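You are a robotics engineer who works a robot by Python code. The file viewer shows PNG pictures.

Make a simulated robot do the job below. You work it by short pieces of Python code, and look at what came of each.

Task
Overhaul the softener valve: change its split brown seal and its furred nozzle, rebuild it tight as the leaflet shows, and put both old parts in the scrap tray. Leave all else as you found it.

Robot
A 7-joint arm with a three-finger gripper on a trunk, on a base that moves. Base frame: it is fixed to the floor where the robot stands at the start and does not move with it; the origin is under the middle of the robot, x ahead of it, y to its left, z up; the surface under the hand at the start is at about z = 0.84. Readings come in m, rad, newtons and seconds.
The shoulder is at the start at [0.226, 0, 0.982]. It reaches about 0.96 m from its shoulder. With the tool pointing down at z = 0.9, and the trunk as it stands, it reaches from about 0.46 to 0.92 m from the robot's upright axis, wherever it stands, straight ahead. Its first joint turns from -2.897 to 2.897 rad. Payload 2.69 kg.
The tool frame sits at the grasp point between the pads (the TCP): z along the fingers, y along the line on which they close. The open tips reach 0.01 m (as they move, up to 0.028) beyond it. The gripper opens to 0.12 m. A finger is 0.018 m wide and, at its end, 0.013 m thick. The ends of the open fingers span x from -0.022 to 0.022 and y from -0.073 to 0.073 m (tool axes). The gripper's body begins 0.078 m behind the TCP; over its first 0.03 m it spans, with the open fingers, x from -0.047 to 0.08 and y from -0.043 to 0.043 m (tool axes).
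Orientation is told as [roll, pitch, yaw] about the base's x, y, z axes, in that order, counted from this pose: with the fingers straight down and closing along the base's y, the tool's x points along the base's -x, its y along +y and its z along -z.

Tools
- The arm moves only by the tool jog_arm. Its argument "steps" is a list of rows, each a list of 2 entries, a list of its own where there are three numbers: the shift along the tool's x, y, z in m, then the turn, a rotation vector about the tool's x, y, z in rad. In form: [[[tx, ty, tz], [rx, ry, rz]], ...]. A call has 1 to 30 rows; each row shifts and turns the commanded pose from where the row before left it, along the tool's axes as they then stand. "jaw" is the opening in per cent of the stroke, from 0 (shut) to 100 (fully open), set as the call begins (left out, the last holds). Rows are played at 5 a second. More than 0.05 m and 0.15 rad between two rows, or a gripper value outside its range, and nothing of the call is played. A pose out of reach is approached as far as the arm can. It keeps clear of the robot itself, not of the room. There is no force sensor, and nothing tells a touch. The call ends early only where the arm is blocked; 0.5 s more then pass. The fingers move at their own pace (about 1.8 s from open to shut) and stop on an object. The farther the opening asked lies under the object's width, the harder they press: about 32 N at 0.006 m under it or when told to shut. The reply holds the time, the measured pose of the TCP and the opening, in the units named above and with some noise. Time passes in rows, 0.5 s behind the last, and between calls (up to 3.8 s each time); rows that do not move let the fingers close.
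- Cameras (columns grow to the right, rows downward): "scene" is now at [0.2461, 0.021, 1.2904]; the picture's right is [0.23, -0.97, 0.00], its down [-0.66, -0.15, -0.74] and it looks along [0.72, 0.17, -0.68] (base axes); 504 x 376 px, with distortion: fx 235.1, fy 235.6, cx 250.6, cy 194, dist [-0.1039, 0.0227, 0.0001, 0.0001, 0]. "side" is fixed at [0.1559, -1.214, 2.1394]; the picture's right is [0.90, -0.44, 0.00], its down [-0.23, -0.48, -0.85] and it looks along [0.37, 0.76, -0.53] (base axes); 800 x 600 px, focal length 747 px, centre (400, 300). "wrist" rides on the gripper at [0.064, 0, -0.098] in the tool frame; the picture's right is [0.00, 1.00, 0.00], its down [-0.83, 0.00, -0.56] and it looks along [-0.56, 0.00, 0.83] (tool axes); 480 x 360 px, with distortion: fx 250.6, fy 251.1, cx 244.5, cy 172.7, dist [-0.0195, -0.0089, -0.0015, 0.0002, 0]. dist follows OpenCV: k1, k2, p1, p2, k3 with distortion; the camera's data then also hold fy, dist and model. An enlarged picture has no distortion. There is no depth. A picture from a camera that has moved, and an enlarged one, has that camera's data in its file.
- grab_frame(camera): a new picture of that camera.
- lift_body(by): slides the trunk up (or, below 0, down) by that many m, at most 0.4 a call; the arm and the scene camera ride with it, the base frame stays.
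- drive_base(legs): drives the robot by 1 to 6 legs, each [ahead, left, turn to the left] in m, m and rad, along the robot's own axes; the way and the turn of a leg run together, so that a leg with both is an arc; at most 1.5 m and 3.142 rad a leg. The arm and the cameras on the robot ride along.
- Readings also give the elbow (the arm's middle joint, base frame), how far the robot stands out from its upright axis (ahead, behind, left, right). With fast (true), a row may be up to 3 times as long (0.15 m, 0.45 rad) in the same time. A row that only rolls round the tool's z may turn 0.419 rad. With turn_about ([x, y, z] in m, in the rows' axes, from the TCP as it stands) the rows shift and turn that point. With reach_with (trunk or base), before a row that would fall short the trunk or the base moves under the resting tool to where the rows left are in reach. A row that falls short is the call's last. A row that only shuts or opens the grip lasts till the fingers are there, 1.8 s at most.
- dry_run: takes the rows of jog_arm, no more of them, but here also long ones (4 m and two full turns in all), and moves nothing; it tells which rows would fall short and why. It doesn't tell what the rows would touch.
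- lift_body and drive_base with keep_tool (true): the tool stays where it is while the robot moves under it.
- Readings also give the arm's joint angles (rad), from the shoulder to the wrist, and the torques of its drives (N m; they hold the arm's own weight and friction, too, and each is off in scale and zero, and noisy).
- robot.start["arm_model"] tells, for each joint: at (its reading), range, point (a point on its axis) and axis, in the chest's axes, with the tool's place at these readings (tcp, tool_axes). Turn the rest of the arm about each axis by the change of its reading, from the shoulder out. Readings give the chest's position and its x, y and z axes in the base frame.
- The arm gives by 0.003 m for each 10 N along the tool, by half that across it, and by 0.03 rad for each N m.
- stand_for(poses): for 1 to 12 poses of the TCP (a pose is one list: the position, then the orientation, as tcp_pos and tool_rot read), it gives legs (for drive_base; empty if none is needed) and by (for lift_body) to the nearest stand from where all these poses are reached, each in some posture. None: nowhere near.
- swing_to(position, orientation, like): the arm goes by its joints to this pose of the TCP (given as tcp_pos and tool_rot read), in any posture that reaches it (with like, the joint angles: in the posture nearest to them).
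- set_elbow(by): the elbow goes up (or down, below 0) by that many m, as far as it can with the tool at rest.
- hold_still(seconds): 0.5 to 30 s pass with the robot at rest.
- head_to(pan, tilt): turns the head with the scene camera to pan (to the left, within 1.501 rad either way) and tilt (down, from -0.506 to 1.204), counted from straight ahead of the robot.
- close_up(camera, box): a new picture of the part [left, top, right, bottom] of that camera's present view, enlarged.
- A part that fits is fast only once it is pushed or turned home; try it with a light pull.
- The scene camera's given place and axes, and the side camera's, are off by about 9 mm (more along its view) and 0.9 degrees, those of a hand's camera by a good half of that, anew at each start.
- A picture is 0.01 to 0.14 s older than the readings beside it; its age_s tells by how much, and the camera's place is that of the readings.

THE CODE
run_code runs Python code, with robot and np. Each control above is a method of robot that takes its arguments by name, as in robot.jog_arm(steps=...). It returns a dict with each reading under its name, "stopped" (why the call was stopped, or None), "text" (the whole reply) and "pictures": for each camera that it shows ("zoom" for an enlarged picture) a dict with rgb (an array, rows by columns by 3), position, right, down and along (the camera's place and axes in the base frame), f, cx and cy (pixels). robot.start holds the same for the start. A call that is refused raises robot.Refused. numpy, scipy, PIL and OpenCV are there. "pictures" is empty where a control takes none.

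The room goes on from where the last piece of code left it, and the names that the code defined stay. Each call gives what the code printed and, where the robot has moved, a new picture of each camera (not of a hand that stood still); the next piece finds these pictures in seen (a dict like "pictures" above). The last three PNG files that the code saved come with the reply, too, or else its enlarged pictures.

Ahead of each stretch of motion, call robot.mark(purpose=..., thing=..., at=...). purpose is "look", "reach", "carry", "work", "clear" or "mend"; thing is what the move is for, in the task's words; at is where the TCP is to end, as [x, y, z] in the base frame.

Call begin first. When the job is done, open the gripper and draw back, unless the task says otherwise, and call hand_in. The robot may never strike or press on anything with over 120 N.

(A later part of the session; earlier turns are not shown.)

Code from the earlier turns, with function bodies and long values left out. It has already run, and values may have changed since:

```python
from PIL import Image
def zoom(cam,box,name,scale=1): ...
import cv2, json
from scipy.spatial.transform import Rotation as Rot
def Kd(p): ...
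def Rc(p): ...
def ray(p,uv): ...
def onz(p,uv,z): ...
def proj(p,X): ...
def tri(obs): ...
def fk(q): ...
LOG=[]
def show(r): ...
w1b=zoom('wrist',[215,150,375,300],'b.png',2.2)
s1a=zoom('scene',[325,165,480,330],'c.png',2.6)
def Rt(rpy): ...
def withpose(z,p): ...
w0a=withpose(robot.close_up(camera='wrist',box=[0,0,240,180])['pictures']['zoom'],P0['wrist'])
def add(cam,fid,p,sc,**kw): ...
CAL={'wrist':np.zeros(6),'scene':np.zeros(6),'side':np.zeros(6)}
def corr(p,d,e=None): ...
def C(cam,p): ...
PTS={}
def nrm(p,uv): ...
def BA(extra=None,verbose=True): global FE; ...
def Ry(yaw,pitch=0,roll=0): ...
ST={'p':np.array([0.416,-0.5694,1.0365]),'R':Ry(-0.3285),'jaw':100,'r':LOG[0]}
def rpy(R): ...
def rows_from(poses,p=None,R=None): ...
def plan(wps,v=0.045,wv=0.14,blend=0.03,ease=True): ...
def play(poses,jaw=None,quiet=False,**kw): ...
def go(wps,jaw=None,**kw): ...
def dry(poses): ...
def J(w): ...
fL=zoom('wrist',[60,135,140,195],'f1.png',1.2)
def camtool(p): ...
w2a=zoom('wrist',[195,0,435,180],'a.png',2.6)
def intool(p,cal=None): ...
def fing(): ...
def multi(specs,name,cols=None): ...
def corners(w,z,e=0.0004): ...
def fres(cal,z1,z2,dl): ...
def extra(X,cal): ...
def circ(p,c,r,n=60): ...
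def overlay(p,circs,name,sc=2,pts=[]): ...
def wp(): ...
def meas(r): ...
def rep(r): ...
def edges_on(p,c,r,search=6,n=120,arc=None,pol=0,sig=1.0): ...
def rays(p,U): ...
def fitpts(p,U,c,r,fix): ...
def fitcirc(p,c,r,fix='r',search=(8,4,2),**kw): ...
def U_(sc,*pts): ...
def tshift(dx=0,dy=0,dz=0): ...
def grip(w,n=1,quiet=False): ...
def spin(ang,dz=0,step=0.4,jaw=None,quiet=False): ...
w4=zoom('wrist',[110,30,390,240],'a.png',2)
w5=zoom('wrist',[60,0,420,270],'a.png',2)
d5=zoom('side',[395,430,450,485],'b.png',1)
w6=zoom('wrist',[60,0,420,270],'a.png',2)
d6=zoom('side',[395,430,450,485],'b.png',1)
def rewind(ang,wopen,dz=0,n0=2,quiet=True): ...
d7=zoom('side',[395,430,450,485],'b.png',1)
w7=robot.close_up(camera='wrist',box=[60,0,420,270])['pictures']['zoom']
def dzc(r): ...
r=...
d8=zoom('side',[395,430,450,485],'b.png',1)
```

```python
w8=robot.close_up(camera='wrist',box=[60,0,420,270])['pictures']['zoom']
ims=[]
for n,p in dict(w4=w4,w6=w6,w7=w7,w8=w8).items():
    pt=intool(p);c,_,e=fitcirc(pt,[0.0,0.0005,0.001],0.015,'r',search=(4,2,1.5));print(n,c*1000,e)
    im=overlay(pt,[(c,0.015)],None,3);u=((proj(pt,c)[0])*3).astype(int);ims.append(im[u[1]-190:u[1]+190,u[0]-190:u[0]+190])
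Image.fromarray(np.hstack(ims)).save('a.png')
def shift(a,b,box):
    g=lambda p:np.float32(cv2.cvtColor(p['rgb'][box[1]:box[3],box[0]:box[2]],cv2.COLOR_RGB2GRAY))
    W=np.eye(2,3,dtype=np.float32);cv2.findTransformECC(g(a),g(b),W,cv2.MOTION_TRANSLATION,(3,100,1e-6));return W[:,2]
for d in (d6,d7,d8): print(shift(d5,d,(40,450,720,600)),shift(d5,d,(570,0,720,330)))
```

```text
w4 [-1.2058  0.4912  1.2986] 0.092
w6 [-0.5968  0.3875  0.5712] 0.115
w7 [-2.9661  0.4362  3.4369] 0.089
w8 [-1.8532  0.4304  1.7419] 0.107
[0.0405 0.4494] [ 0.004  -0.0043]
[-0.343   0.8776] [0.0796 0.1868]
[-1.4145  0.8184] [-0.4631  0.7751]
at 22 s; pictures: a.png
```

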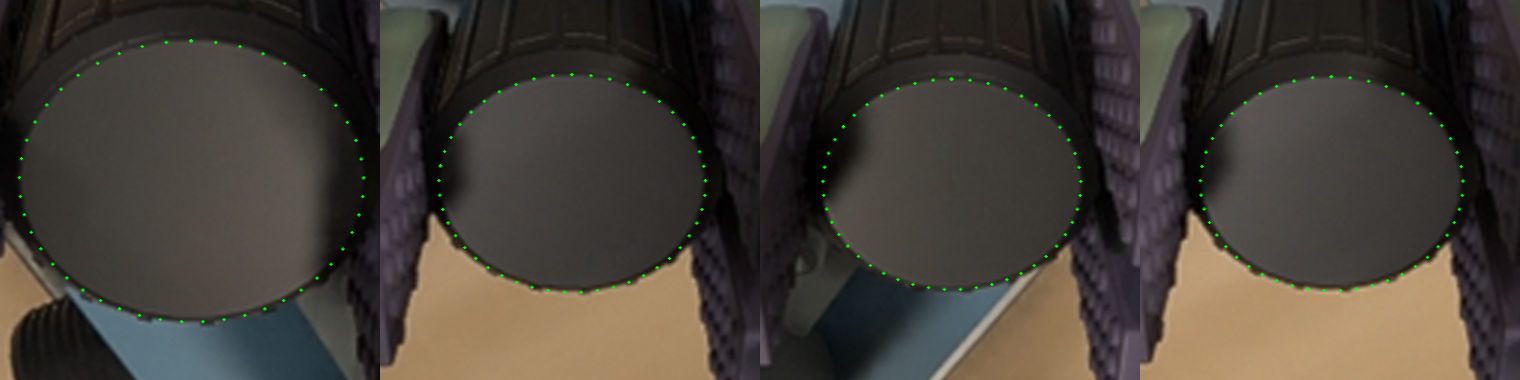

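```python
BA(extra,verbose=1)
for n in('cap','rod','scA','blkNR','blkFR','blkNL'): print(n,PTS[n])
print({k:np.round(v*1000,1) for k,v in FE.items()})
print(intool(fL)['position'])
pw=corr(w2a,CAL['wrist'],FE['w2'])
print(fitcirc(pw,PTS['cap'],0.015,'z',search=(3,2)))
for r_ in LOG[3:]:
    if 'cam' in r_: print(np.round((np.array(r_['tcp_pos'])+r_['cam'][0])/2,4),round(r_['tool_rot'][2],2),r_['gripper_width'])
```

```text
wrist [ 1.5892 -4.8895  8.2913  8.334   2.7284  4.5379] +- [0.3 0.3 0.3 2.3 2.1 1.7]
scene [12.7365 13.2232 -4.0245  7.4232  5.2577 -1.0352] +- [1.4 1.8 1.  3.1 2.4 2.1]
side [-4.1512  3.5296 -7.1028  5.2792 -3.4615  5.7853] +- [4.4 4.2 3.4 2.2 2.3 2.7]
rms px 0.35856333577193616 []
cap [ 0.7431 -0.091   0.9444]
rod [ 0.788  -0.0069  0.9842]
scA [ 0.7666 -0.047   0.9086]
blkNR [ 0.697  -0.0942  0.8984]
blkFR [ 0.767  -0.1314  0.8983]
blkNL [0.7832 0.0684 0.8984]
{'s0': array([-0.1, -0.1,  0.2,  0.5, -0.6, -0.3]), 's1': array([ 0.1, -0.1, -0.2, -0.6,  0.1, -0.4]), 's2': array([-0. ,  0.1,  0. ,  0.2,  0.4,  0.7]), 'w0': array([-0.3,  0.5,  0.6, -0.9,  0.6,  1.4]), 'w1': array([ 0.4, -0.2, -0.2, -0.3, -0.7, -0.3]), 'w2': array([ 0.4,  0.2, -0.5,  1.1,  0.1,  3.7]), 'w4': array([-0.2,  0.5,  0.4,  1.1, -0. , -5.7]), 'w5': array([-0.5, -1.7, -0.1, -2.2,  0.2,  0.2]), 'w6': array([ 0.4,  0.4, -0.1,  0.4, -0.5,  0.2])}
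[ 0.0633  0.0014 -0.0889]
(array([ 0.7443, -0.0915,  0.9444]), np.float64(0.0153812883962715), np.float64(0.08))
[ 0.7441 -0.0911  0.9444] -0.41 0.0326
[ 0.7443 -0.0913  0.9448] 0.6 0.0326
[ 0.7434 -0.089   0.9461] 2.9 0.0324
[ 0.7423 -0.0912  0.9466] -1.03 0.0324
[ 0.7427 -0.0896  0.9478] -0.35 0.0444
[ 0.7426 -0.0903  0.9482] -0.35 0.0325
[ 0.7446 -0.0918  0.9491] 1.65 0.0325
[ 0.7436 -0.0892  0.9497] -2.63 0.0325
[ 0.7429 -0.0899  0.9503] -1.03 0.0325
at 22 s; pictures: none, as the robot has not moved
```

```python
CAPXY=np.array([0.7435,-0.0905])
def rewind(ang,wopen,to,n0=2,quiet=True):
    n=int(np.ceil(abs(ang)/0.41));p=np.array(to,float);R=ST['R'].copy()
    return play([(p,R)]*n0+[(p,R@Rot.from_rotvec([0,0,-ang*(i+1)/n]).as_matrix()) for i in range(n)],jaw=J(wopen),quiet=quiet)
r=rewind(-5.6,0.044,np.r_[CAPXY,0.950])
r=grip(0.024,1)
r=spin(1.6,dz=0.0035)
if dzc(r)<-0.0015: r=spin(2.0,dz=0.0007)
if dzc(r)<-0.0015: r=spin(2.0,dz=0.0007)
d9=zoom('side',[395,430,450,485],'b.png',1);print(shift(d5,d9,(40,450,720,600)))
```

```text
t 26.3 cmd [ 0.7435 -0.0905  0.95  ] rpy [ 0.    0.   -0.35] w 0.0326 | tcp-cmd [ 0.4 -0.8  1.1] [-5. -3. -5.] cam-cmd [ 0.8 -0.8  1.6] [-5. -3. -5.]
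   q [-1.405  1.815  1.234  1.766  1.253  1.836  2.721] tau [-0.95 17.22 -8.23 -2.78 -0.06  0.06 -0.11]
t 27.6 cmd [ 0.7435 -0.0905  0.9535] rpy [0.   0.   1.25] w 0.0326 | tcp-cmd [-0.6  1.  -1.9] [ 2. -2.  3.] cam-cmd [ 1.   0.7 -2.4] [ 1. -2.  1.]
   q [-1.447  1.96   1.347  1.768  1.143  1.698  1.168] tau [  1.28  19.05 -11.09  -4.81  -0.23  -1.49  -0.1 ]
t 29.0 cmd [ 0.7435 -0.0905  0.9542] rpy [ 0.     0.    -3.033] w 0.0326 | tcp-cmd [-0.9 -0.1 -2.9] [2. 6. 1.] cam-cmd [-1.8  1.2 -1.7] [ 2.  9. -1.]
   q [-1.442  1.948  1.335  1.763  1.148  1.721 -0.834] tau [  1.59  19.09 -11.63  -5.11   0.21  -2.1   -0.05]
t 30.7 cmd [ 0.7435 -0.0905  0.9549] rpy [ 0.     0.    -1.033] w 0.0326 | tcp-cmd [-0.9 -0.4 -2.4] [-3.  5.  1.] cam-cmd [-0.1  0.  -2.1] [-4.  3.  1.]
   q [-1.452  1.995  1.368  1.761  1.11   1.676 -2.815] tau [ -0.38  18.68 -10.79  -5.44   0.28  -0.87  -0.06]
[-1.369   0.9596]
at 31 s; pictures: scene, wrist, side, b.png
```

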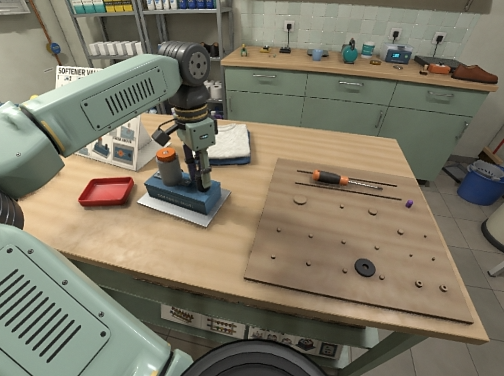

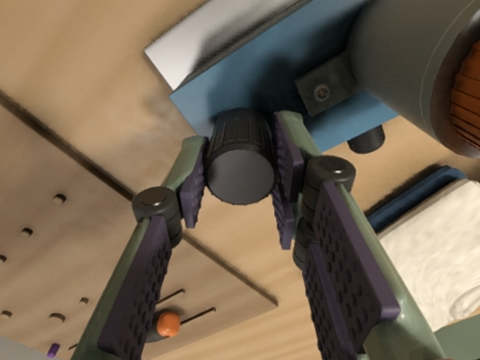

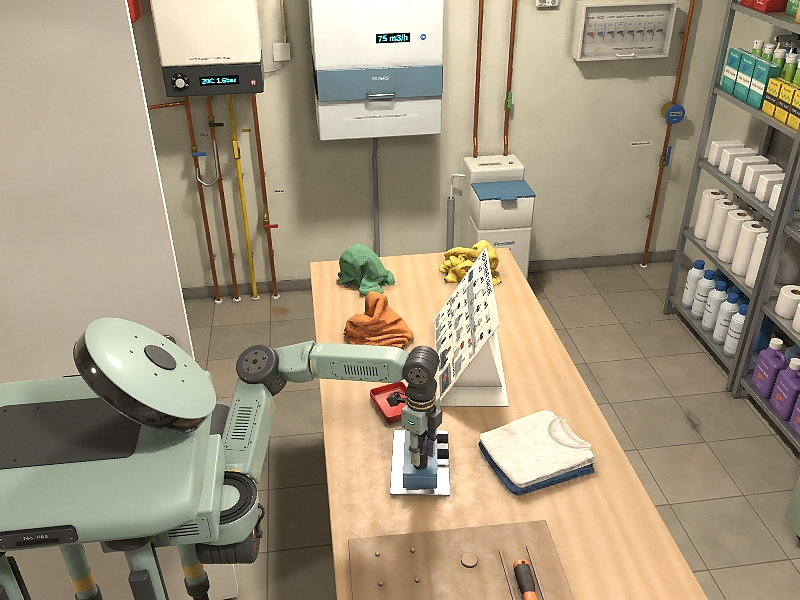

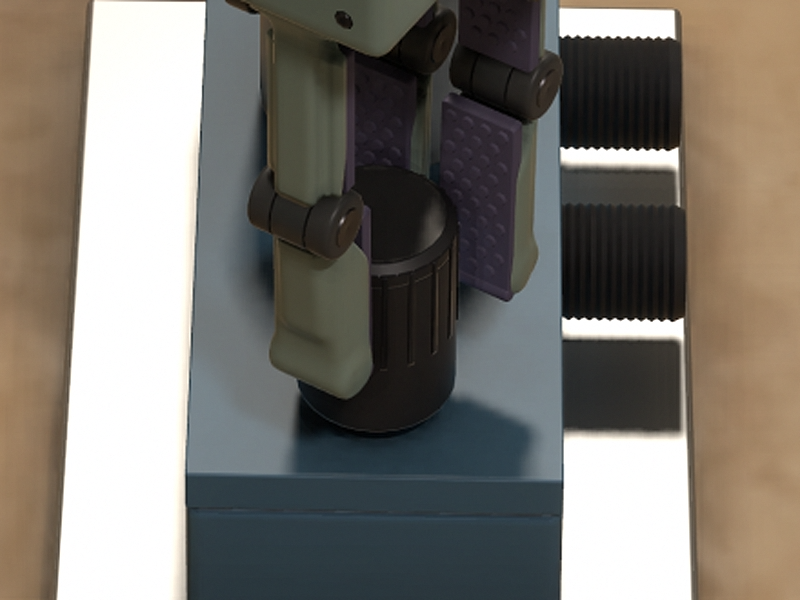

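```python
r=rewind(-5.6,0.044,np.r_[CAPXY,0.9505])
r=grip(0.024,1)
r=spin(1.6,dz=0.004)
if dzc(r)<-0.0014: r=spin(2.0,dz=0.0007)
if dzc(r)<-0.0014: r=spin(2.0,dz=0.0007)
d9=zoom('side',[395,430,450,485],'b.png',1);print(shift(d5,d9,(40,450,720,600)))
```

```text
t 35.2 cmd [ 0.7435 -0.0905  0.9505] rpy [ 0.    0.   -0.35] w 0.0332 | tcp-cmd [1.3 0.3 0.3] [ 1. -4. -4.] cam-cmd [ 0.4 -1.1  0.4] [-1. -6. -5.]
   q [-1.41   1.836  1.255  1.768  1.241  1.813  2.726] tau [ 0.24 17.4  -8.55 -2.25 -0.61 -0.21 -0.1 ]
t 36.5 cmd [ 0.7435 -0.0905  0.9545] rpy [0.   0.   1.25] w 0.0332 | tcp-cmd [-0.3  1.4 -4.8] [ 5. -1.  3.] cam-cmd [ 0.4  1.2 -3. ] [ 8. -1.  2.]
   q [-1.452  1.993  1.367  1.763  1.119  1.679  1.183] tau [  2.07  17.5  -10.01  -3.56  -1.26  -0.8   -0.1 ]
t 38.0 cmd [ 0.7435 -0.0905  0.9552] rpy [ 0.     0.    -3.033] w 0.0332 | tcp-cmd [ 1.  -0.4  0.3] [-1. -0.  3.] cam-cmd [ 1.2 -1.  -0.7] [ 1. -0.  3.]
   q [-1.445  1.976  1.349  1.759  1.129  1.695 -0.827] tau [-0.27 16.95 -8.45 -3.95 -0.37 -0.17 -0.08]
[-0.4864  0.5036]
at 38 s; pictures: scene, wrist, side, b.png
```

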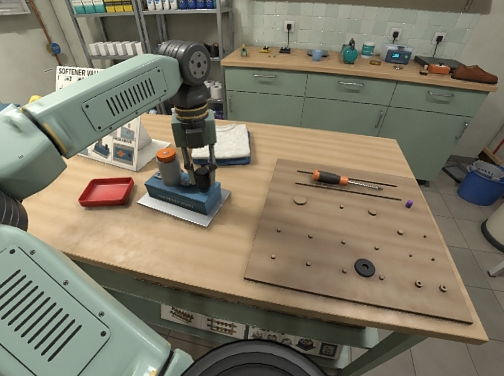

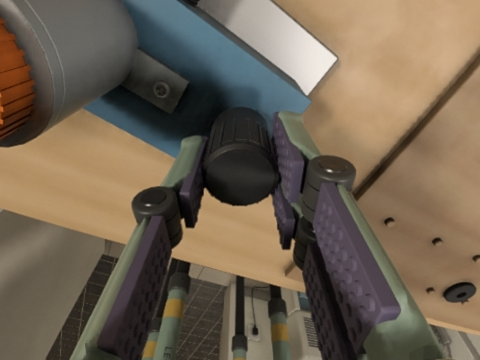

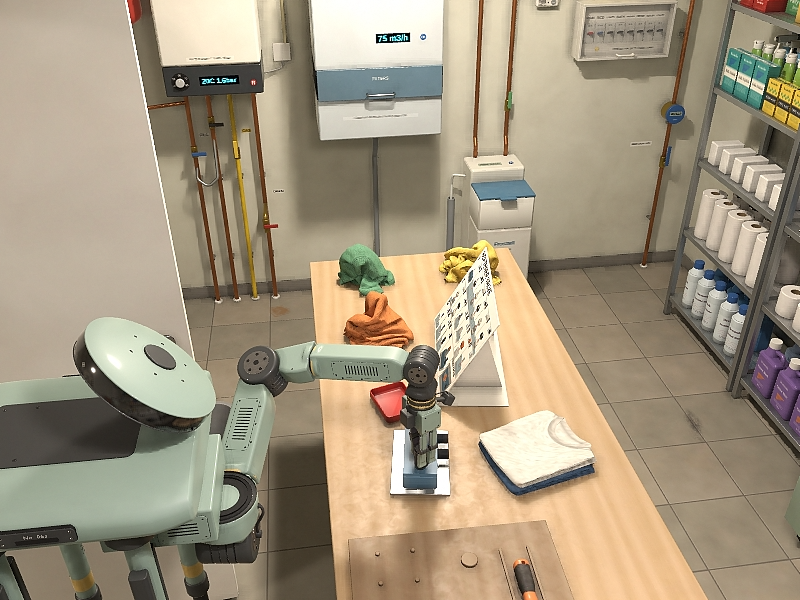

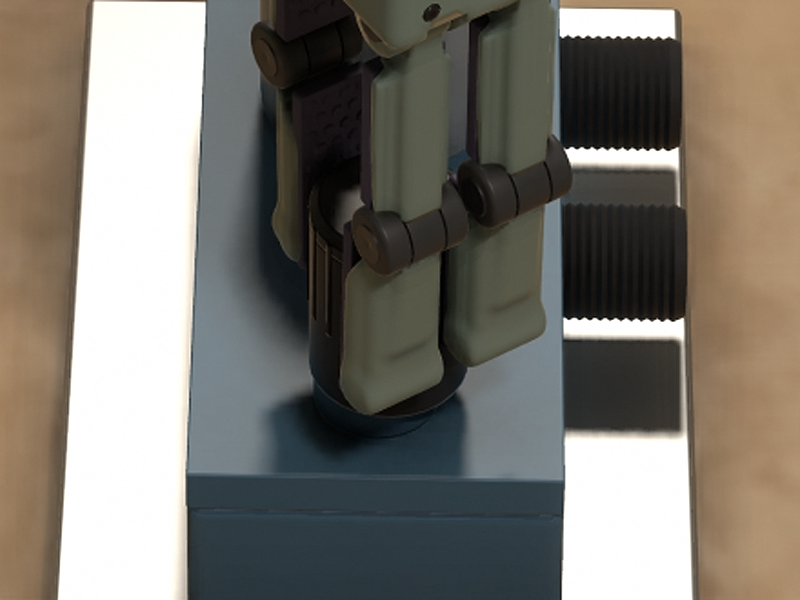

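```python
w9=robot.close_up(camera='wrist',box=[150,90,330,225])['pictures']['zoom']
pt=intool(w9);c,rr_,e=fitcirc(pt,[0.001,0.0005,0.001],0.0152,'z',search=(8,4,2));print(c*1000,rr_,e)
capT=c.copy()
off=ST['R']@np.r_[c[:2],0]
print(off)
p0=np.r_[CAPXY-off[:2]*0.8,0.958]
Rm=Ry(2.8);offm=Rm@np.r_[c[:2],0]
pm=np.r_[PTS['med'][:2]-offm[:2],0.925]
robot.mark(purpose='carry',thing='injector cap',at=[pm[0],pm[1],0.895])
ps=plan([(p0,ST['R'],0.005),(np.r_[p0[:2],1.025],ST['R'],0.025),(np.r_[(p0[:2]+pm[:2])/2,1.02],Ry(3.0)),(np.r_[pm[:2],0.96],Rm),(pm,Rm,0.025)],blend=0.02)
print(len(ps));r=play(ps)
w10=zoom('wrist',[120,40,360,220],'a.png',2)
s10=zoom('scene',[180,160,230,205],'b.png',2)
```

```text
[0.8914 0.0245 1.    ] 0.014945529443434698 0.081
[0.0009 0.0001 0.    ]
16
t 41.5 cmd [ 0.6668 -0.5184  0.925 ] rpy [0.  0.  2.8] w 0.0332 | tcp-cmd [ 0.6 -1.  -0.8] [-1.  0. -0.] cam-cmd [-0.  -0.2 -0.8] [-1. -1. -1.]
   q [-0.428  1.93   1.461  1.588  1.21   1.665 -1.185] tau [-0.25 18.84 -8.94 -3.09 -0.27 -0.17 -0.08]
at 41 s; pictures: scene, wrist, side, a.png, b.png
```

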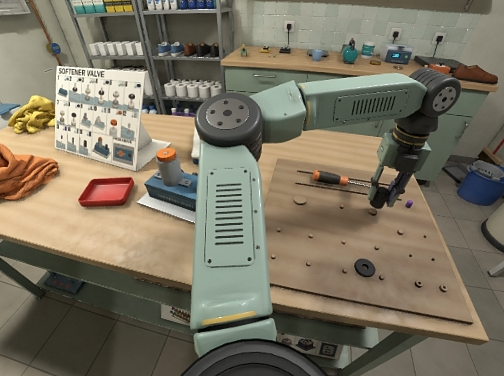

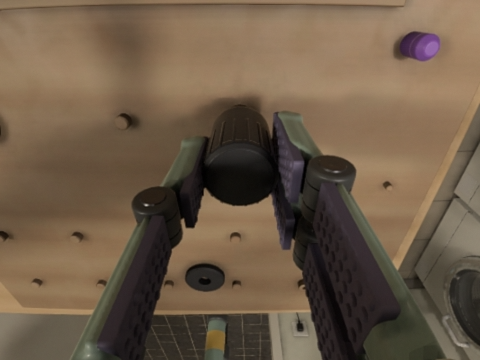

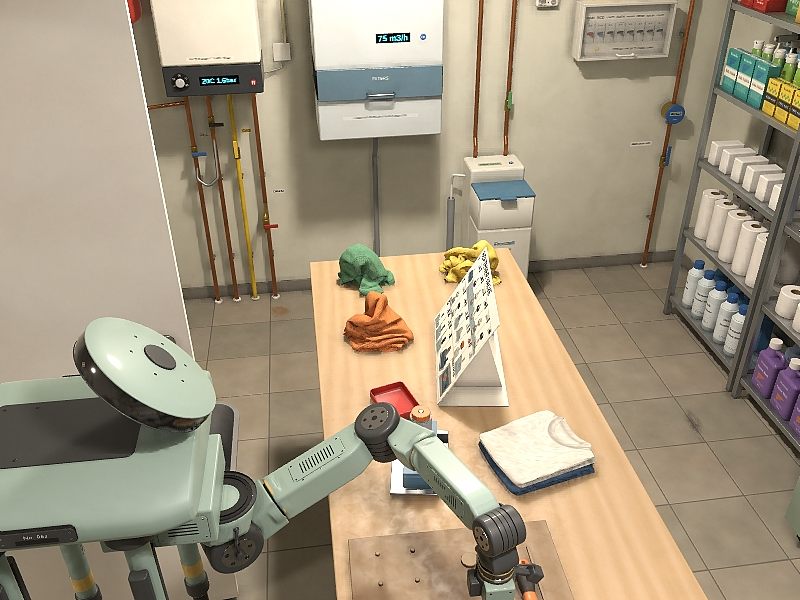

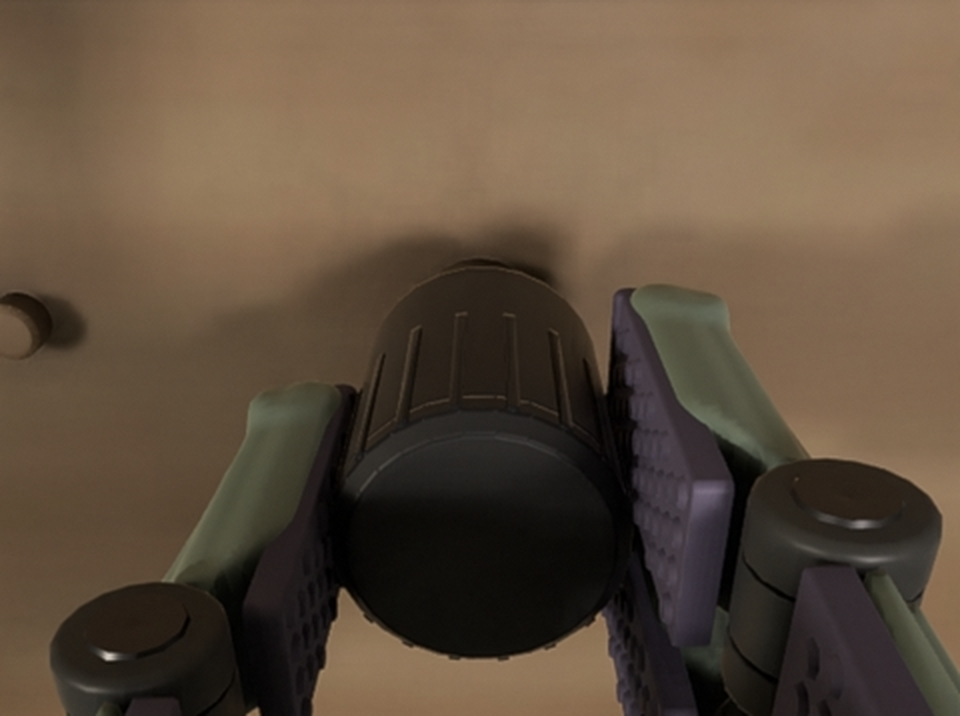

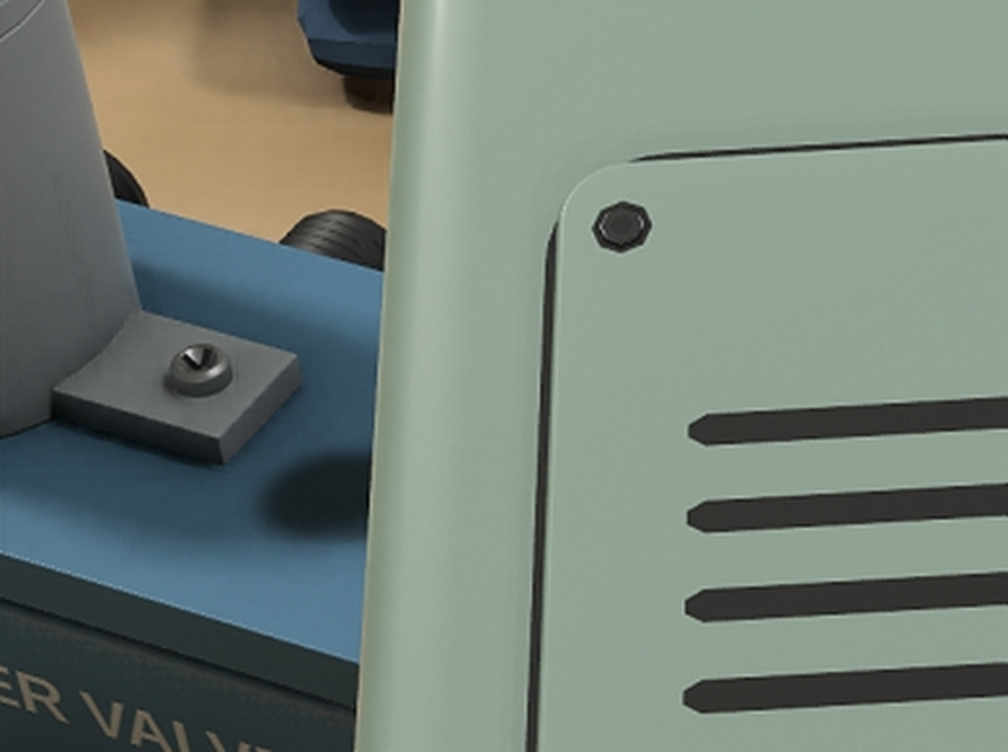

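```python
w10a=zoom('wrist',[0,90,260,310],'a.png',2.4)
w10b=zoom('wrist',[340,10,470,200],'b.png',2.4)
```

```text
at 41 s; pictures: a.png, b.png
```

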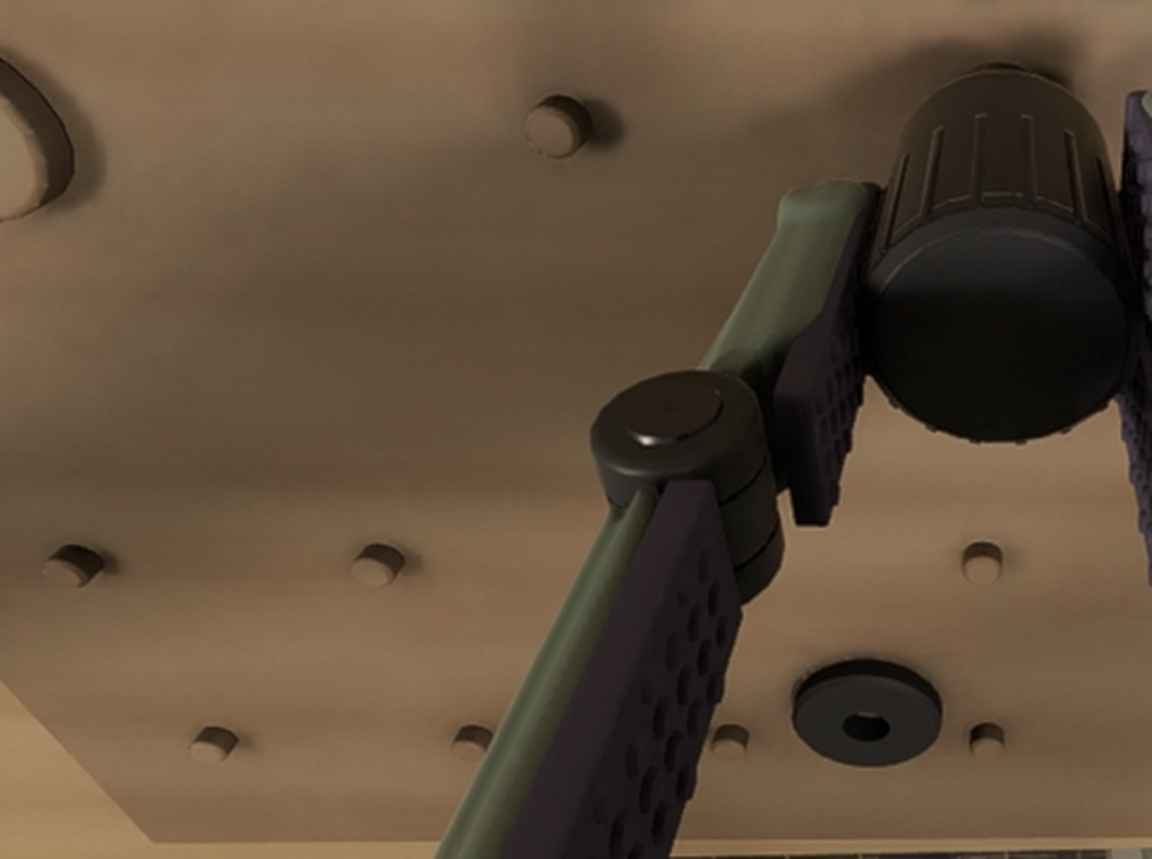

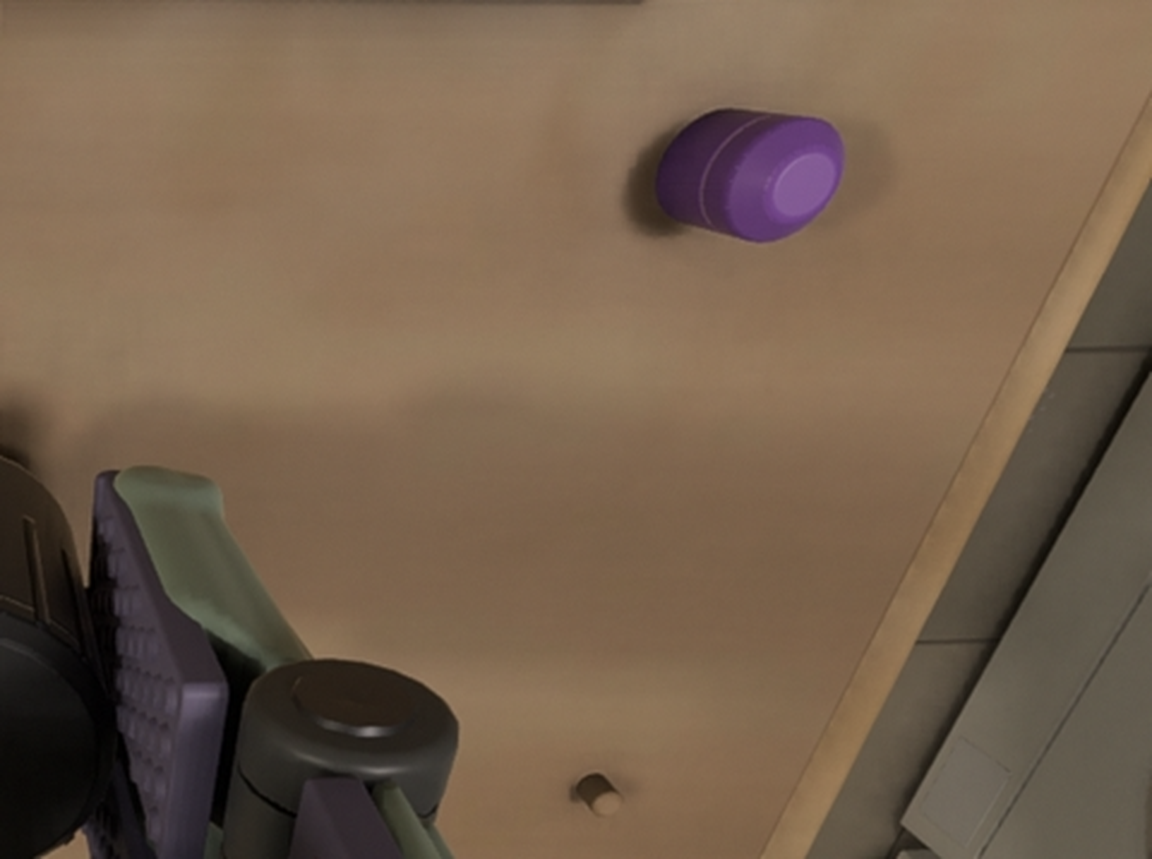

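```python
add('wrist','w10',w10a,2.4,sm=(551,133),q4=(66,574),q3=(374,573),q1=(982,571),p4=(207,752),p2=(728,749),p1=(986,747),seal=(867,726))
add('wrist','w10',w10b,2.4,noz=(805,185),s3=(606,803))
add('wrist','w0',w0a,2.2,seal=(755,488));add('scene','s1',s1a,2.6,seal=(401,569))
BA(extra,verbose=2)
def CF(p,fid,cam='wrist'): return corr(p,CAL[cam],FE[fid])
print('med r',fitcirc(CF(w1b,'w1'),PTS['med'],0.0105,'z',search=(2,1.5),arc=[(90,230)]))
print('seal r',fitcirc(CF(w10a,'w10'),PTS['seal'],0.022,'z',search=(3,1.5)))
```

```text
wrist [ 1.5222 -4.9316  8.2417  8.1797  3.2408  5.31  ] +- [0.3 0.3 0.3 1.9 1.7 1.4]
scene [12.6593 13.4613 -3.8043  7.7543  5.2808 -0.2712] +- [1.3 1.7 1.  2.8 2.2 1.9]
side [-5.1342  4.3035 -6.7331  5.7065 -2.8239  6.4911] +- [4.3 4.2 3.2 2.2 2.3 2.4]
rms px 0.35595021072919536 []
big [ 0.7301 -0.339   0.8545] [0.7 0.6 0.8]
blkFR [ 0.7668 -0.1313  0.8984] [0.4 0.4 0.6]
blkNL [0.7833 0.0684 0.8985] [0.7 0.7 0.6]
blkNR [ 0.6968 -0.0942  0.8985] [0.4 0.4 0.6]
cap [ 0.7429 -0.091   0.9444] [0.5 0.5 0.7]
h1 [ 0.4477 -0.5672  0.8559] [0.6 0.7 0.9]
h2 [ 0.4644 -0.52    0.856 ] [0.6 0.6 0.9]
matFL [ 0.9382 -0.3181  0.8471] [1.  0.8 1.1]
med [ 0.6672 -0.5181  0.8539] [1.1 0.7 1.2]
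noz [ 0.6769 -0.6315  0.8681] [0.7 0.8 0.9]
p1 [ 0.4897 -0.4495  0.8531] [0.5 0.5 0.7]
p2 [ 0.5147 -0.3788  0.8531] [0.6 0.6 0.7]
p3 [ 0.5401 -0.3088  0.853 ] [0.7 0.8 0.8]
p4 [ 0.5654 -0.2377  0.8533] [0.8 0.9 0.9]
pltFR [ 0.7859 -0.1575  0.849 ] [0.5 0.5 0.7]
pltNL [0.7659 0.0987 0.8495] [0.8 0.9 1. ]
q1 [ 0.5601 -0.4747  0.8533] [0.6 0.5 0.7]
q2 [ 0.5847 -0.4039  0.8532] [0.7 0.6 0.8]
q3 [ 0.6104 -0.3337  0.8532] [0.5 0.6 0.7]
q4 [ 0.6357 -0.2631  0.8532] [0.5 0.6 0.7]
rod [ 0.7879 -0.007   0.9843] [0.7 0.6 0.8]
s1 [ 0.5136 -0.591   0.8544] [0.7 0.8 1.1]
s2 [ 0.5306 -0.5439  0.8537] [0.7 0.7 1. ]
s3 [ 0.5745 -0.6125  0.854 ] [0.7 0.7 0.8]
scA [ 0.7665 -0.047   0.9087] [0.5 0.5 0.7]
scr [ 0.5949 -0.556   0.8541] [1.1 0.8 1.4]
seal [ 0.5151 -0.4233  0.8559] [0.6 0.6 0.8]
sm [ 0.6933 -0.4425  0.854 ] [0.6 0.6 0.8]
tabAFR [ 0.7717 -0.0605  0.904 ] [0.5 0.5 0.7]
tabANR [ 0.7524 -0.0508  0.9047] [0.5 0.5 0.7]
tip [ 0.7461 -0.5907  0.8548] [1.6 1.1 1.4]
med r (array([ 0.667 , -0.518 ,  0.8539]), np.float64(0.0100321622108079), np.float64(0.071))
seal r (array([ 0.5169, -0.424 ,  0.8559]), np.float64(0.020697478234045476), np.float64(0.217))
at 41 s; pictures: none, as the robot has not moved
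```

```python
ZM=0.8472
pm=np.r_[PTS['med'][:2]-offm[:2],0.8942]
r=go([(pm,Rm)],v=0.012)
assert dzc(r)<0.003
CAPSET=(ST['p'].copy(),ST['R'].copy())
robot.mark(purpose='clear',thing='injector cap',at=[pm[0],pm[1],0.96])
r=play([(pm,Rm)]*2+plan([(pm+[0,0,0.0001],Rm)]),jaw=J(0.044),quiet=True)
YV=np.pi-0.487
tgt=np.r_[CAPXY,0.995]
robot.mark(purpose='reach',thing='injector screen',at=tgt.tolist())
r=go([(np.r_[pm[:2],0.965],Rm,0.03),(np.r_[(pm[:2]+CAPXY)/2,1.0],Ry(2.72)),(tgt,Ry(YV))])
w11=zoom('wrist',[150,40,330,175],'a.png',2.2)
s11=zoom('scene',[180,160,230,205],'b.png',2)
```

```text
t 42.4 cmd [ 0.6663 -0.5178  0.8942] rpy [0.  0.  2.8] w 0.0332 | tcp-cmd [ 0.7 -0.7  1.1] [-1.  0.  2.] cam-cmd [ 0.8 -0.6  1.4] [-1. -1.  1.]
   q [-0.436  1.897  1.496  1.628  1.241  1.623 -1.199] tau [ 0.55 16.54 -6.85 -2.36 -0.34 -0.52 -0.04]
t 46.7 cmd [ 0.7435 -0.0905  0.995 ] rpy [0.    0.    2.655] w 0.044 | tcp-cmd [ 1.  -1.  -0.3] [-1.  2.  1.] cam-cmd [ 1.5 -0.   0.2] [0. 2. 1.]
   q [-1.388  1.897  1.201  1.686  1.185  1.878 -0.264] tau [-0.75 17.96 -8.36 -2.57 -0.34 -0.06 -0.06]
at 47 s; pictures: scene, wrist, side, a.png, b.png
```

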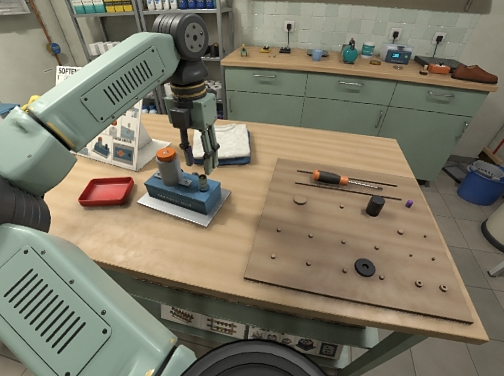

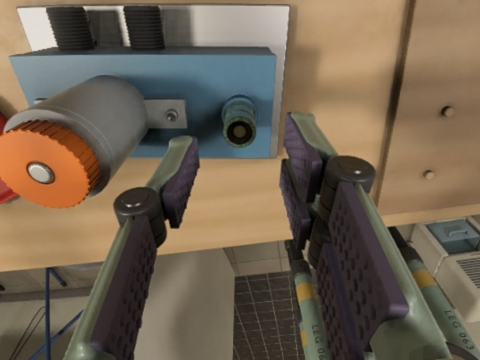

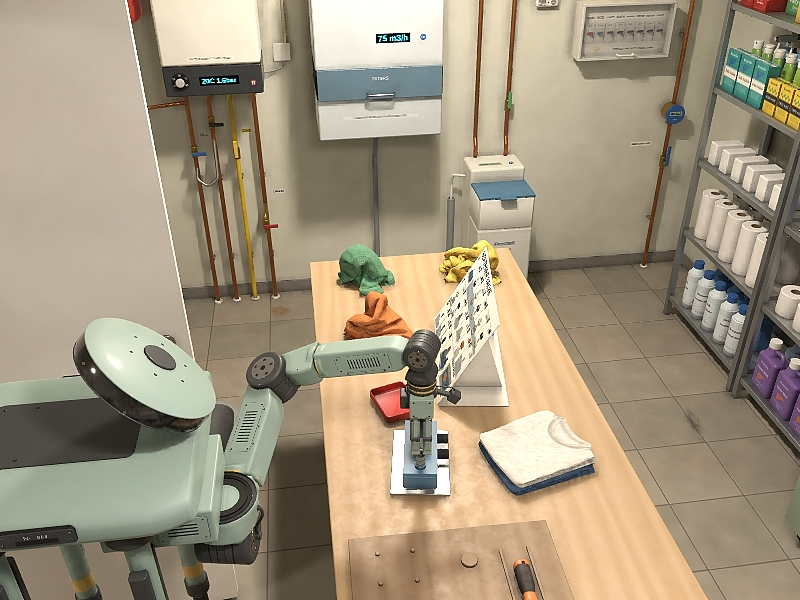

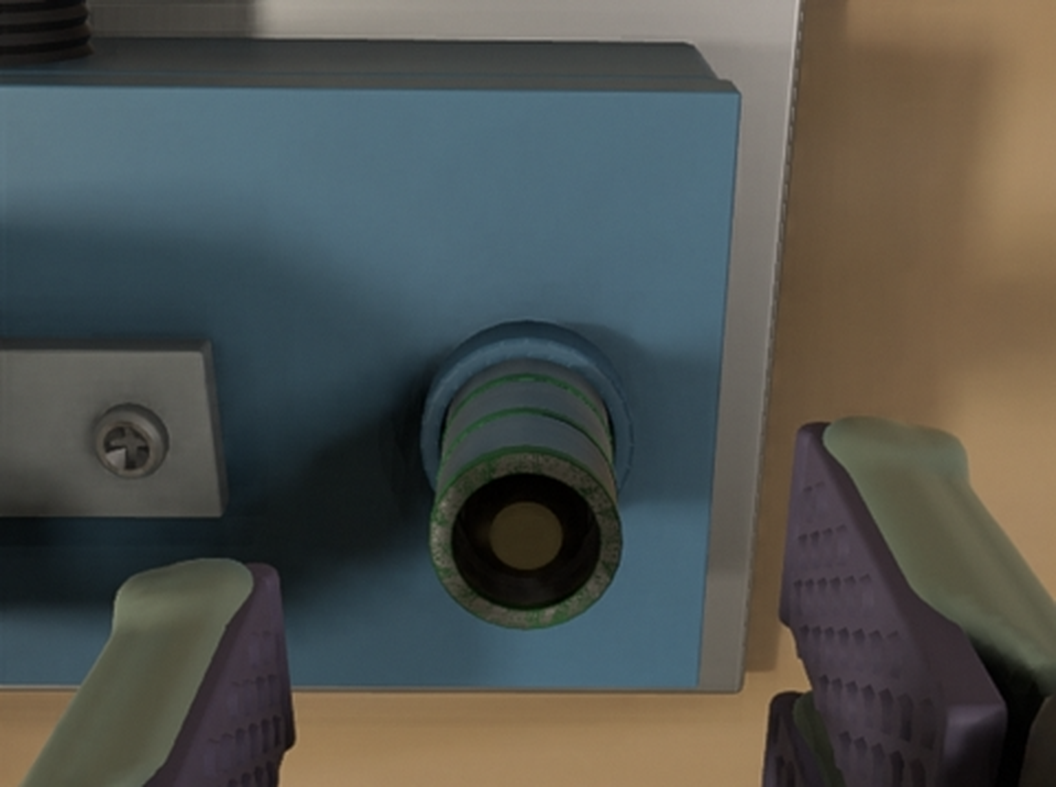

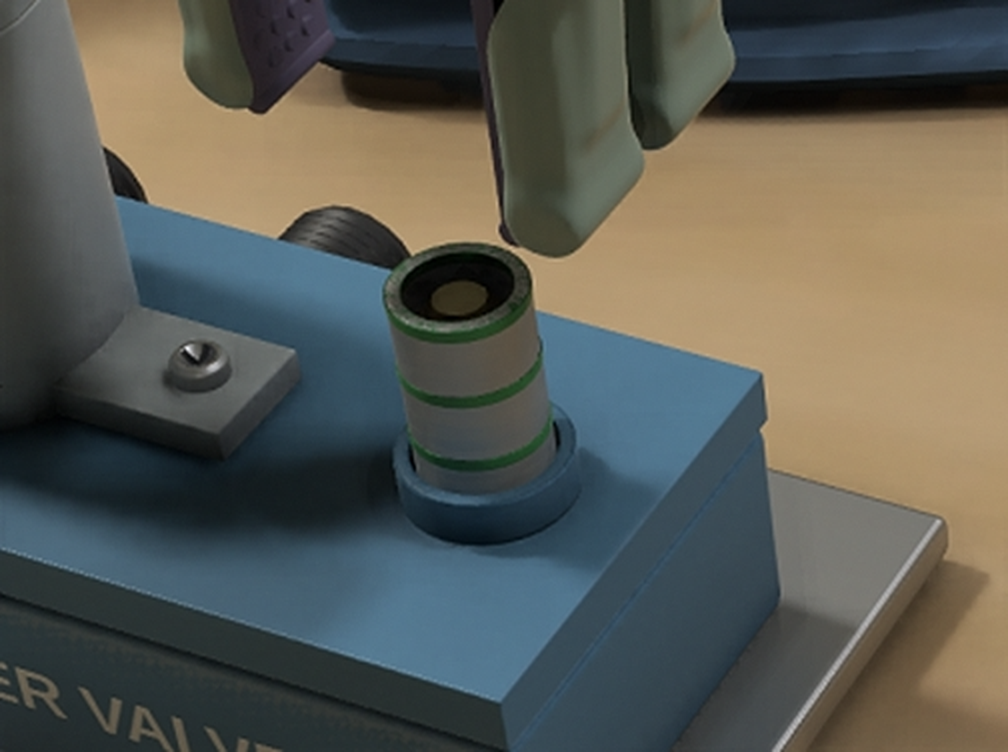

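```python
add('wrist','w11',w11,2.2,blkFR=(741,94),blkNR=(698,686),scA=(127,446),tabAFR=(205,350),tabANR=(220,517),scrT=(526,540),nozT=(526,535))
add('scene','s11',s11,2,blkFR=(762,373),blkNR=(500,702),pltFR=(943,519),scA=(196,355),tabAFR=(295,349),tabANR=(222,433),scrT=(457,288),nozT=(459,298))
BA(extra,verbose=1)
for n in('cap','scrT','nozT','scA','rod'): print(n,PTS[n])
pw=CF(w11,'w11');psn=CF(s11,'s11','scene')
c=PTS['scrT']
print(fitcirc(pw,c,0.0095,'z',search=(3,2)),fitcirc(pw,c,0.007,'z',search=(2,2)))
a=overlay(psn,[(c,0.0095),(c,0.007),(np.r_[c[:2],0.8985],0.0125),(np.r_[c[:2],0.9065],0.0125)],None,2)
b=overlay(pw,[(c,0.0095),(c,0.007),(np.r_[c[:2],0.8985],0.0125),(np.r_[c[:2],0.9065],0.0125)],None,2.2)
Image.fromarray(np.hstack([a[200:600,330:650],b[280:680,370:690]])).resize((1280,800)).save('a.png')
```

```text
wrist [ 1.4443 -4.8324  8.2062  9.0972  3.9923  5.2858] +- [0.3 0.3 0.3 1.8 1.6 1.4]
scene [12.5856 12.8855 -4.1112  6.7715  4.5597 -0.1753] +- [1.2 1.5 0.9 2.6 2.  1.7]
side [-4.8497  4.5421 -7.498   6.0945 -3.0126  7.0993] +- [4.3 4.1 3.1 2.2 2.2 2.4]
rms px 0.4061191209393315 []
cap [ 0.7429 -0.0907  0.9446]
scrT [ 0.7434 -0.0906  0.9364]
nozT [ 0.7432 -0.0905  0.9347]
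scA [ 0.7667 -0.0465  0.9086]
rod [ 0.7878 -0.0067  0.9845]
(array([ 0.7429, -0.0904,  0.9364]), np.float64(0.01040645683480452), np.float64(0.056)) (array([ 0.7428, -0.0904,  0.9364]), np.float64(0.007106272244519793), np.float64(0.081))
at 47 s; pictures: a.png
```

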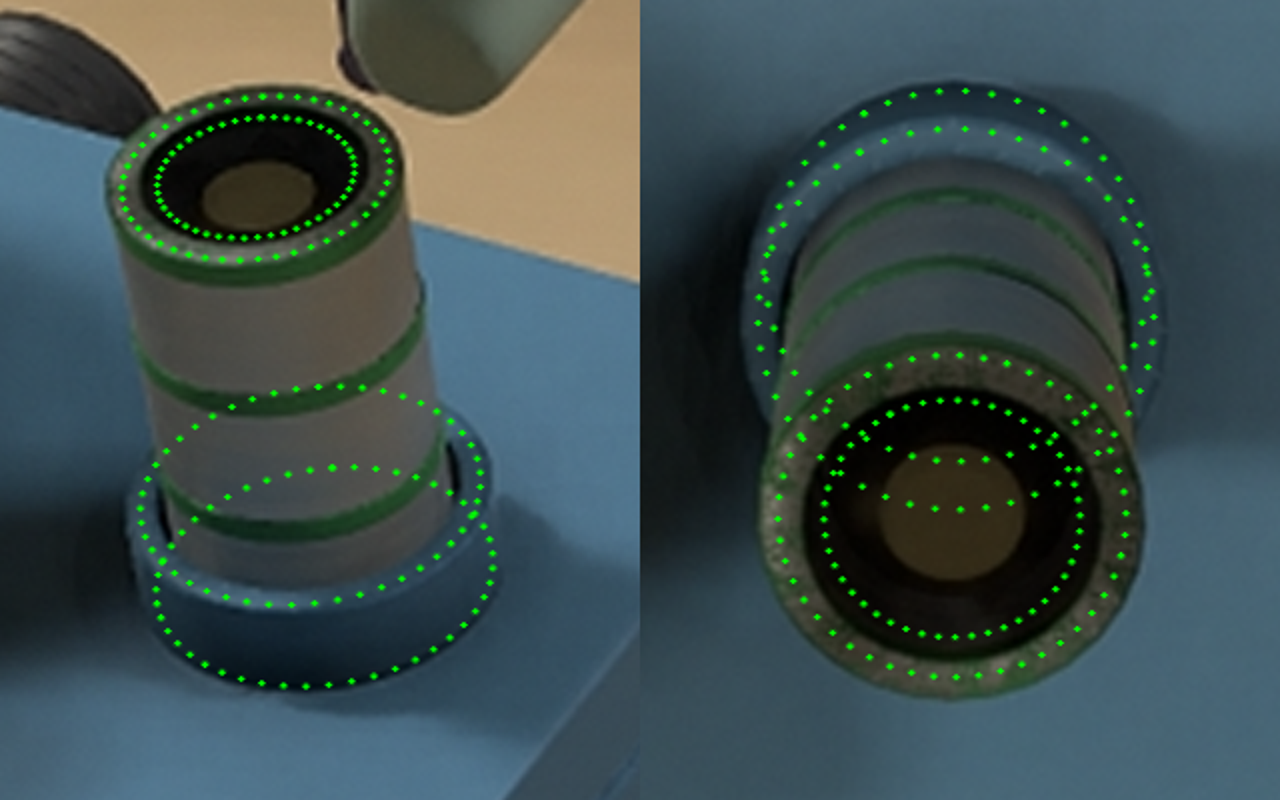

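```python
CAPXY=np.array([0.7430,-0.0905])
RV=Ry(YV)
tgt=np.r_[CAPXY+[-0.0005,0.0003],0.944]
robot.mark(purpose='reach',thing='injector screen',at=tgt.tolist())
r=go([(tgt,RV)],v=0.02,jaw=J(0.032))
def look(box=[170,90,310,195]): return robot.close_up(camera='wrist',box=box)['pictures']['zoom']
def zmeas(r): return (r['tcp_pos'][2]+r['cam'][0][2])/2
p=look();pt=intool(p);c,rr_,e=fitcirc(pt,[0,0,zmeas(r)-0.9364],0.0104,'z',search=(10,4,2));print(c*1000,rr_,e)
overlay(pt,[(c,rr_)],'a.png',1.5);
```

```text
t 47.8 cmd [ 0.7425 -0.0902  0.944 ] rpy [0.    0.    2.655] w 0.032 | tcp-cmd [ 0.6  0.3 -1.8] [ 1.  0. -4.] cam-cmd [ 0.2 -1.4 -0.9] [ 1.  1. -5.]
   q [-1.415  1.827  1.264  1.784  1.248  1.806 -0.283] tau [-0.6  16.5  -8.57 -2.81 -0.2  -0.27 -0.12]
[-0.5167 -0.353   6.2367] 0.010507719920211997 0.049
at 48 s; pictures: scene, wrist, side, a.png
```

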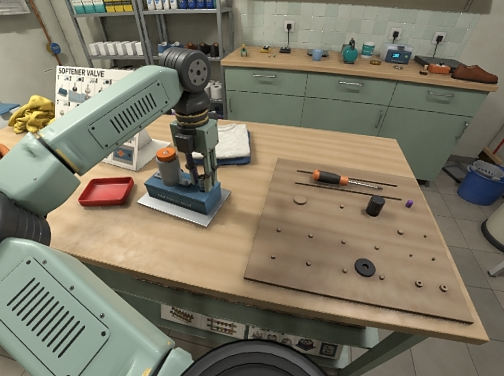

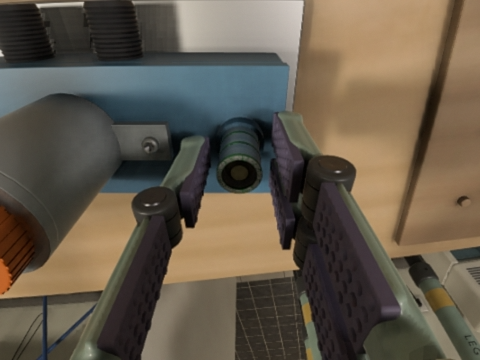

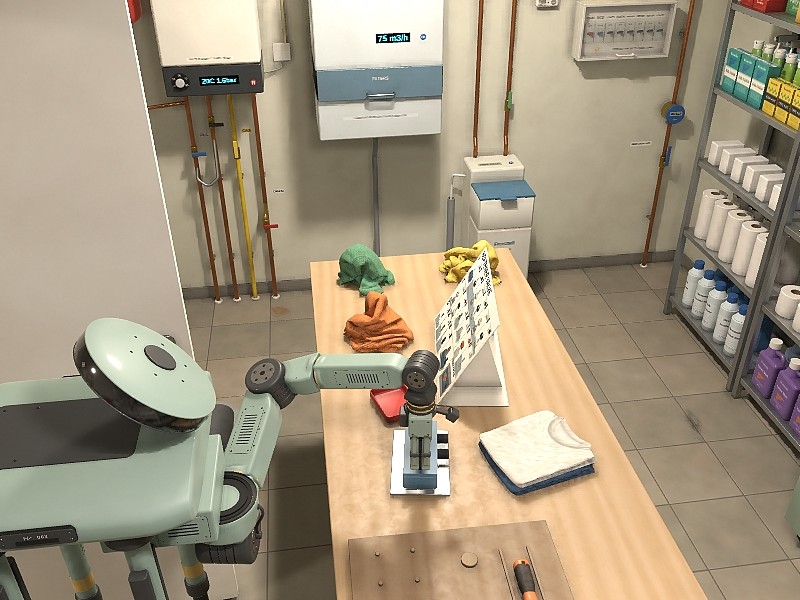

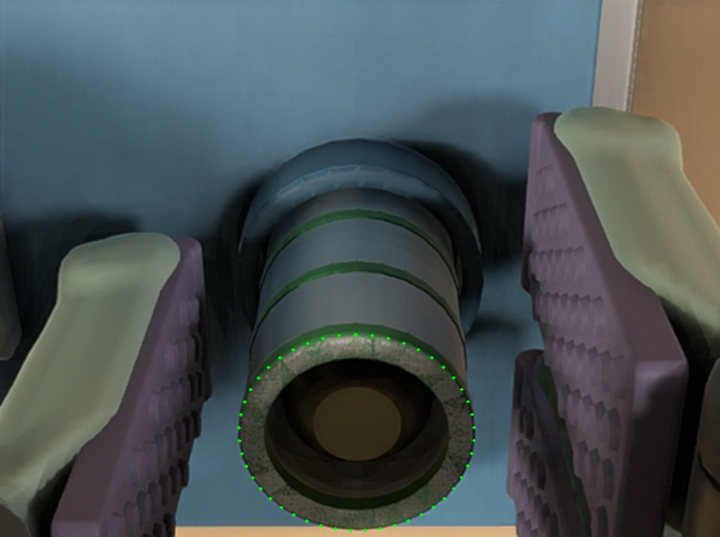

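```python
r=play([(tshift(-0.0004,-0.0006),RV)]*3,jaw=J(0.016))
p0=ST['p'].copy();Rm=Ry(2.75)
pm=np.r_[PTS['scr'][:2],0.912]
robot.mark(purpose='carry',thing='injector screen',at=[pm[0],pm[1],0.891])
r=go([(p0+[0,0,0.012],RV,0.008),(p0+[0,0,0.065],RV,0.025),(np.r_[(p0[:2]+pm[:2])/2,1.0],Ry(2.7)),(np.r_[pm[:2],0.96],Rm),(pm,Rm,0.025)],blend=0.02)
p=look([160,70,320,200]);pt=intool(p);c,rr_,e=fitcirc(pt,[0,0,0.0062],0.0105,'z',search=(10,4,2));print(c*1000,rr_,e)
def est(r):
    R=Rot.from_matrix([Rt(r['tool_rot']),r['cam'][1]]).mean().as_matrix();return (np.array(r['tcp_pos'])+r['cam'][0])/2,R
def w2t(X,r):
    p_,R=est(r);return R.T@(np.array(X)-p_)
pg=w2t(PTS['scr'],r);print('peg in tool',pg*1000)
overlay(pt,[(c,rr_),(c+[0,0,0.038],0.0102),(pg,0.0068),(pg+[0,0,0.007],0.0068)],'a.png',2);
```

```text
t 48.9 cmd [ 0.7424 -0.0895  0.944 ] rpy [0.    0.    2.655] w 0.0197 | tcp-cmd [ 0.4  0.3 -1.7] [ 1.  0. -4.] cam-cmd [ 0.6 -0.8 -2.2] [ 1.  1. -4.]
   q [-1.417  1.827  1.264  1.78   1.248  1.806 -0.279] tau [-0.23 17.39 -8.21 -3.   -0.37 -0.11  0.01]
t 52.9 cmd [ 0.5948 -0.5559  0.912 ] rpy [0.   0.   2.75] w 0.0197 | tcp-cmd [ 2.1 -0.7 -2.3] [-2. -1. -3.] cam-cmd [ 2.4 -0.7 -1.8] [-0.  0. -3.]
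   q [-0.328  1.925  1.461  1.688  1.204  1.632 -1.325] tau [-0.6  18.04 -9.27 -2.96 -0.23 -0.17 -0.09]
[-0.611   0.8904  6.2   ] 0.010543572107560841 0.063
peg in tool [-2.3601  0.1683 55.9317]
at 53 s; pictures: scene, wrist, side, a.png
```

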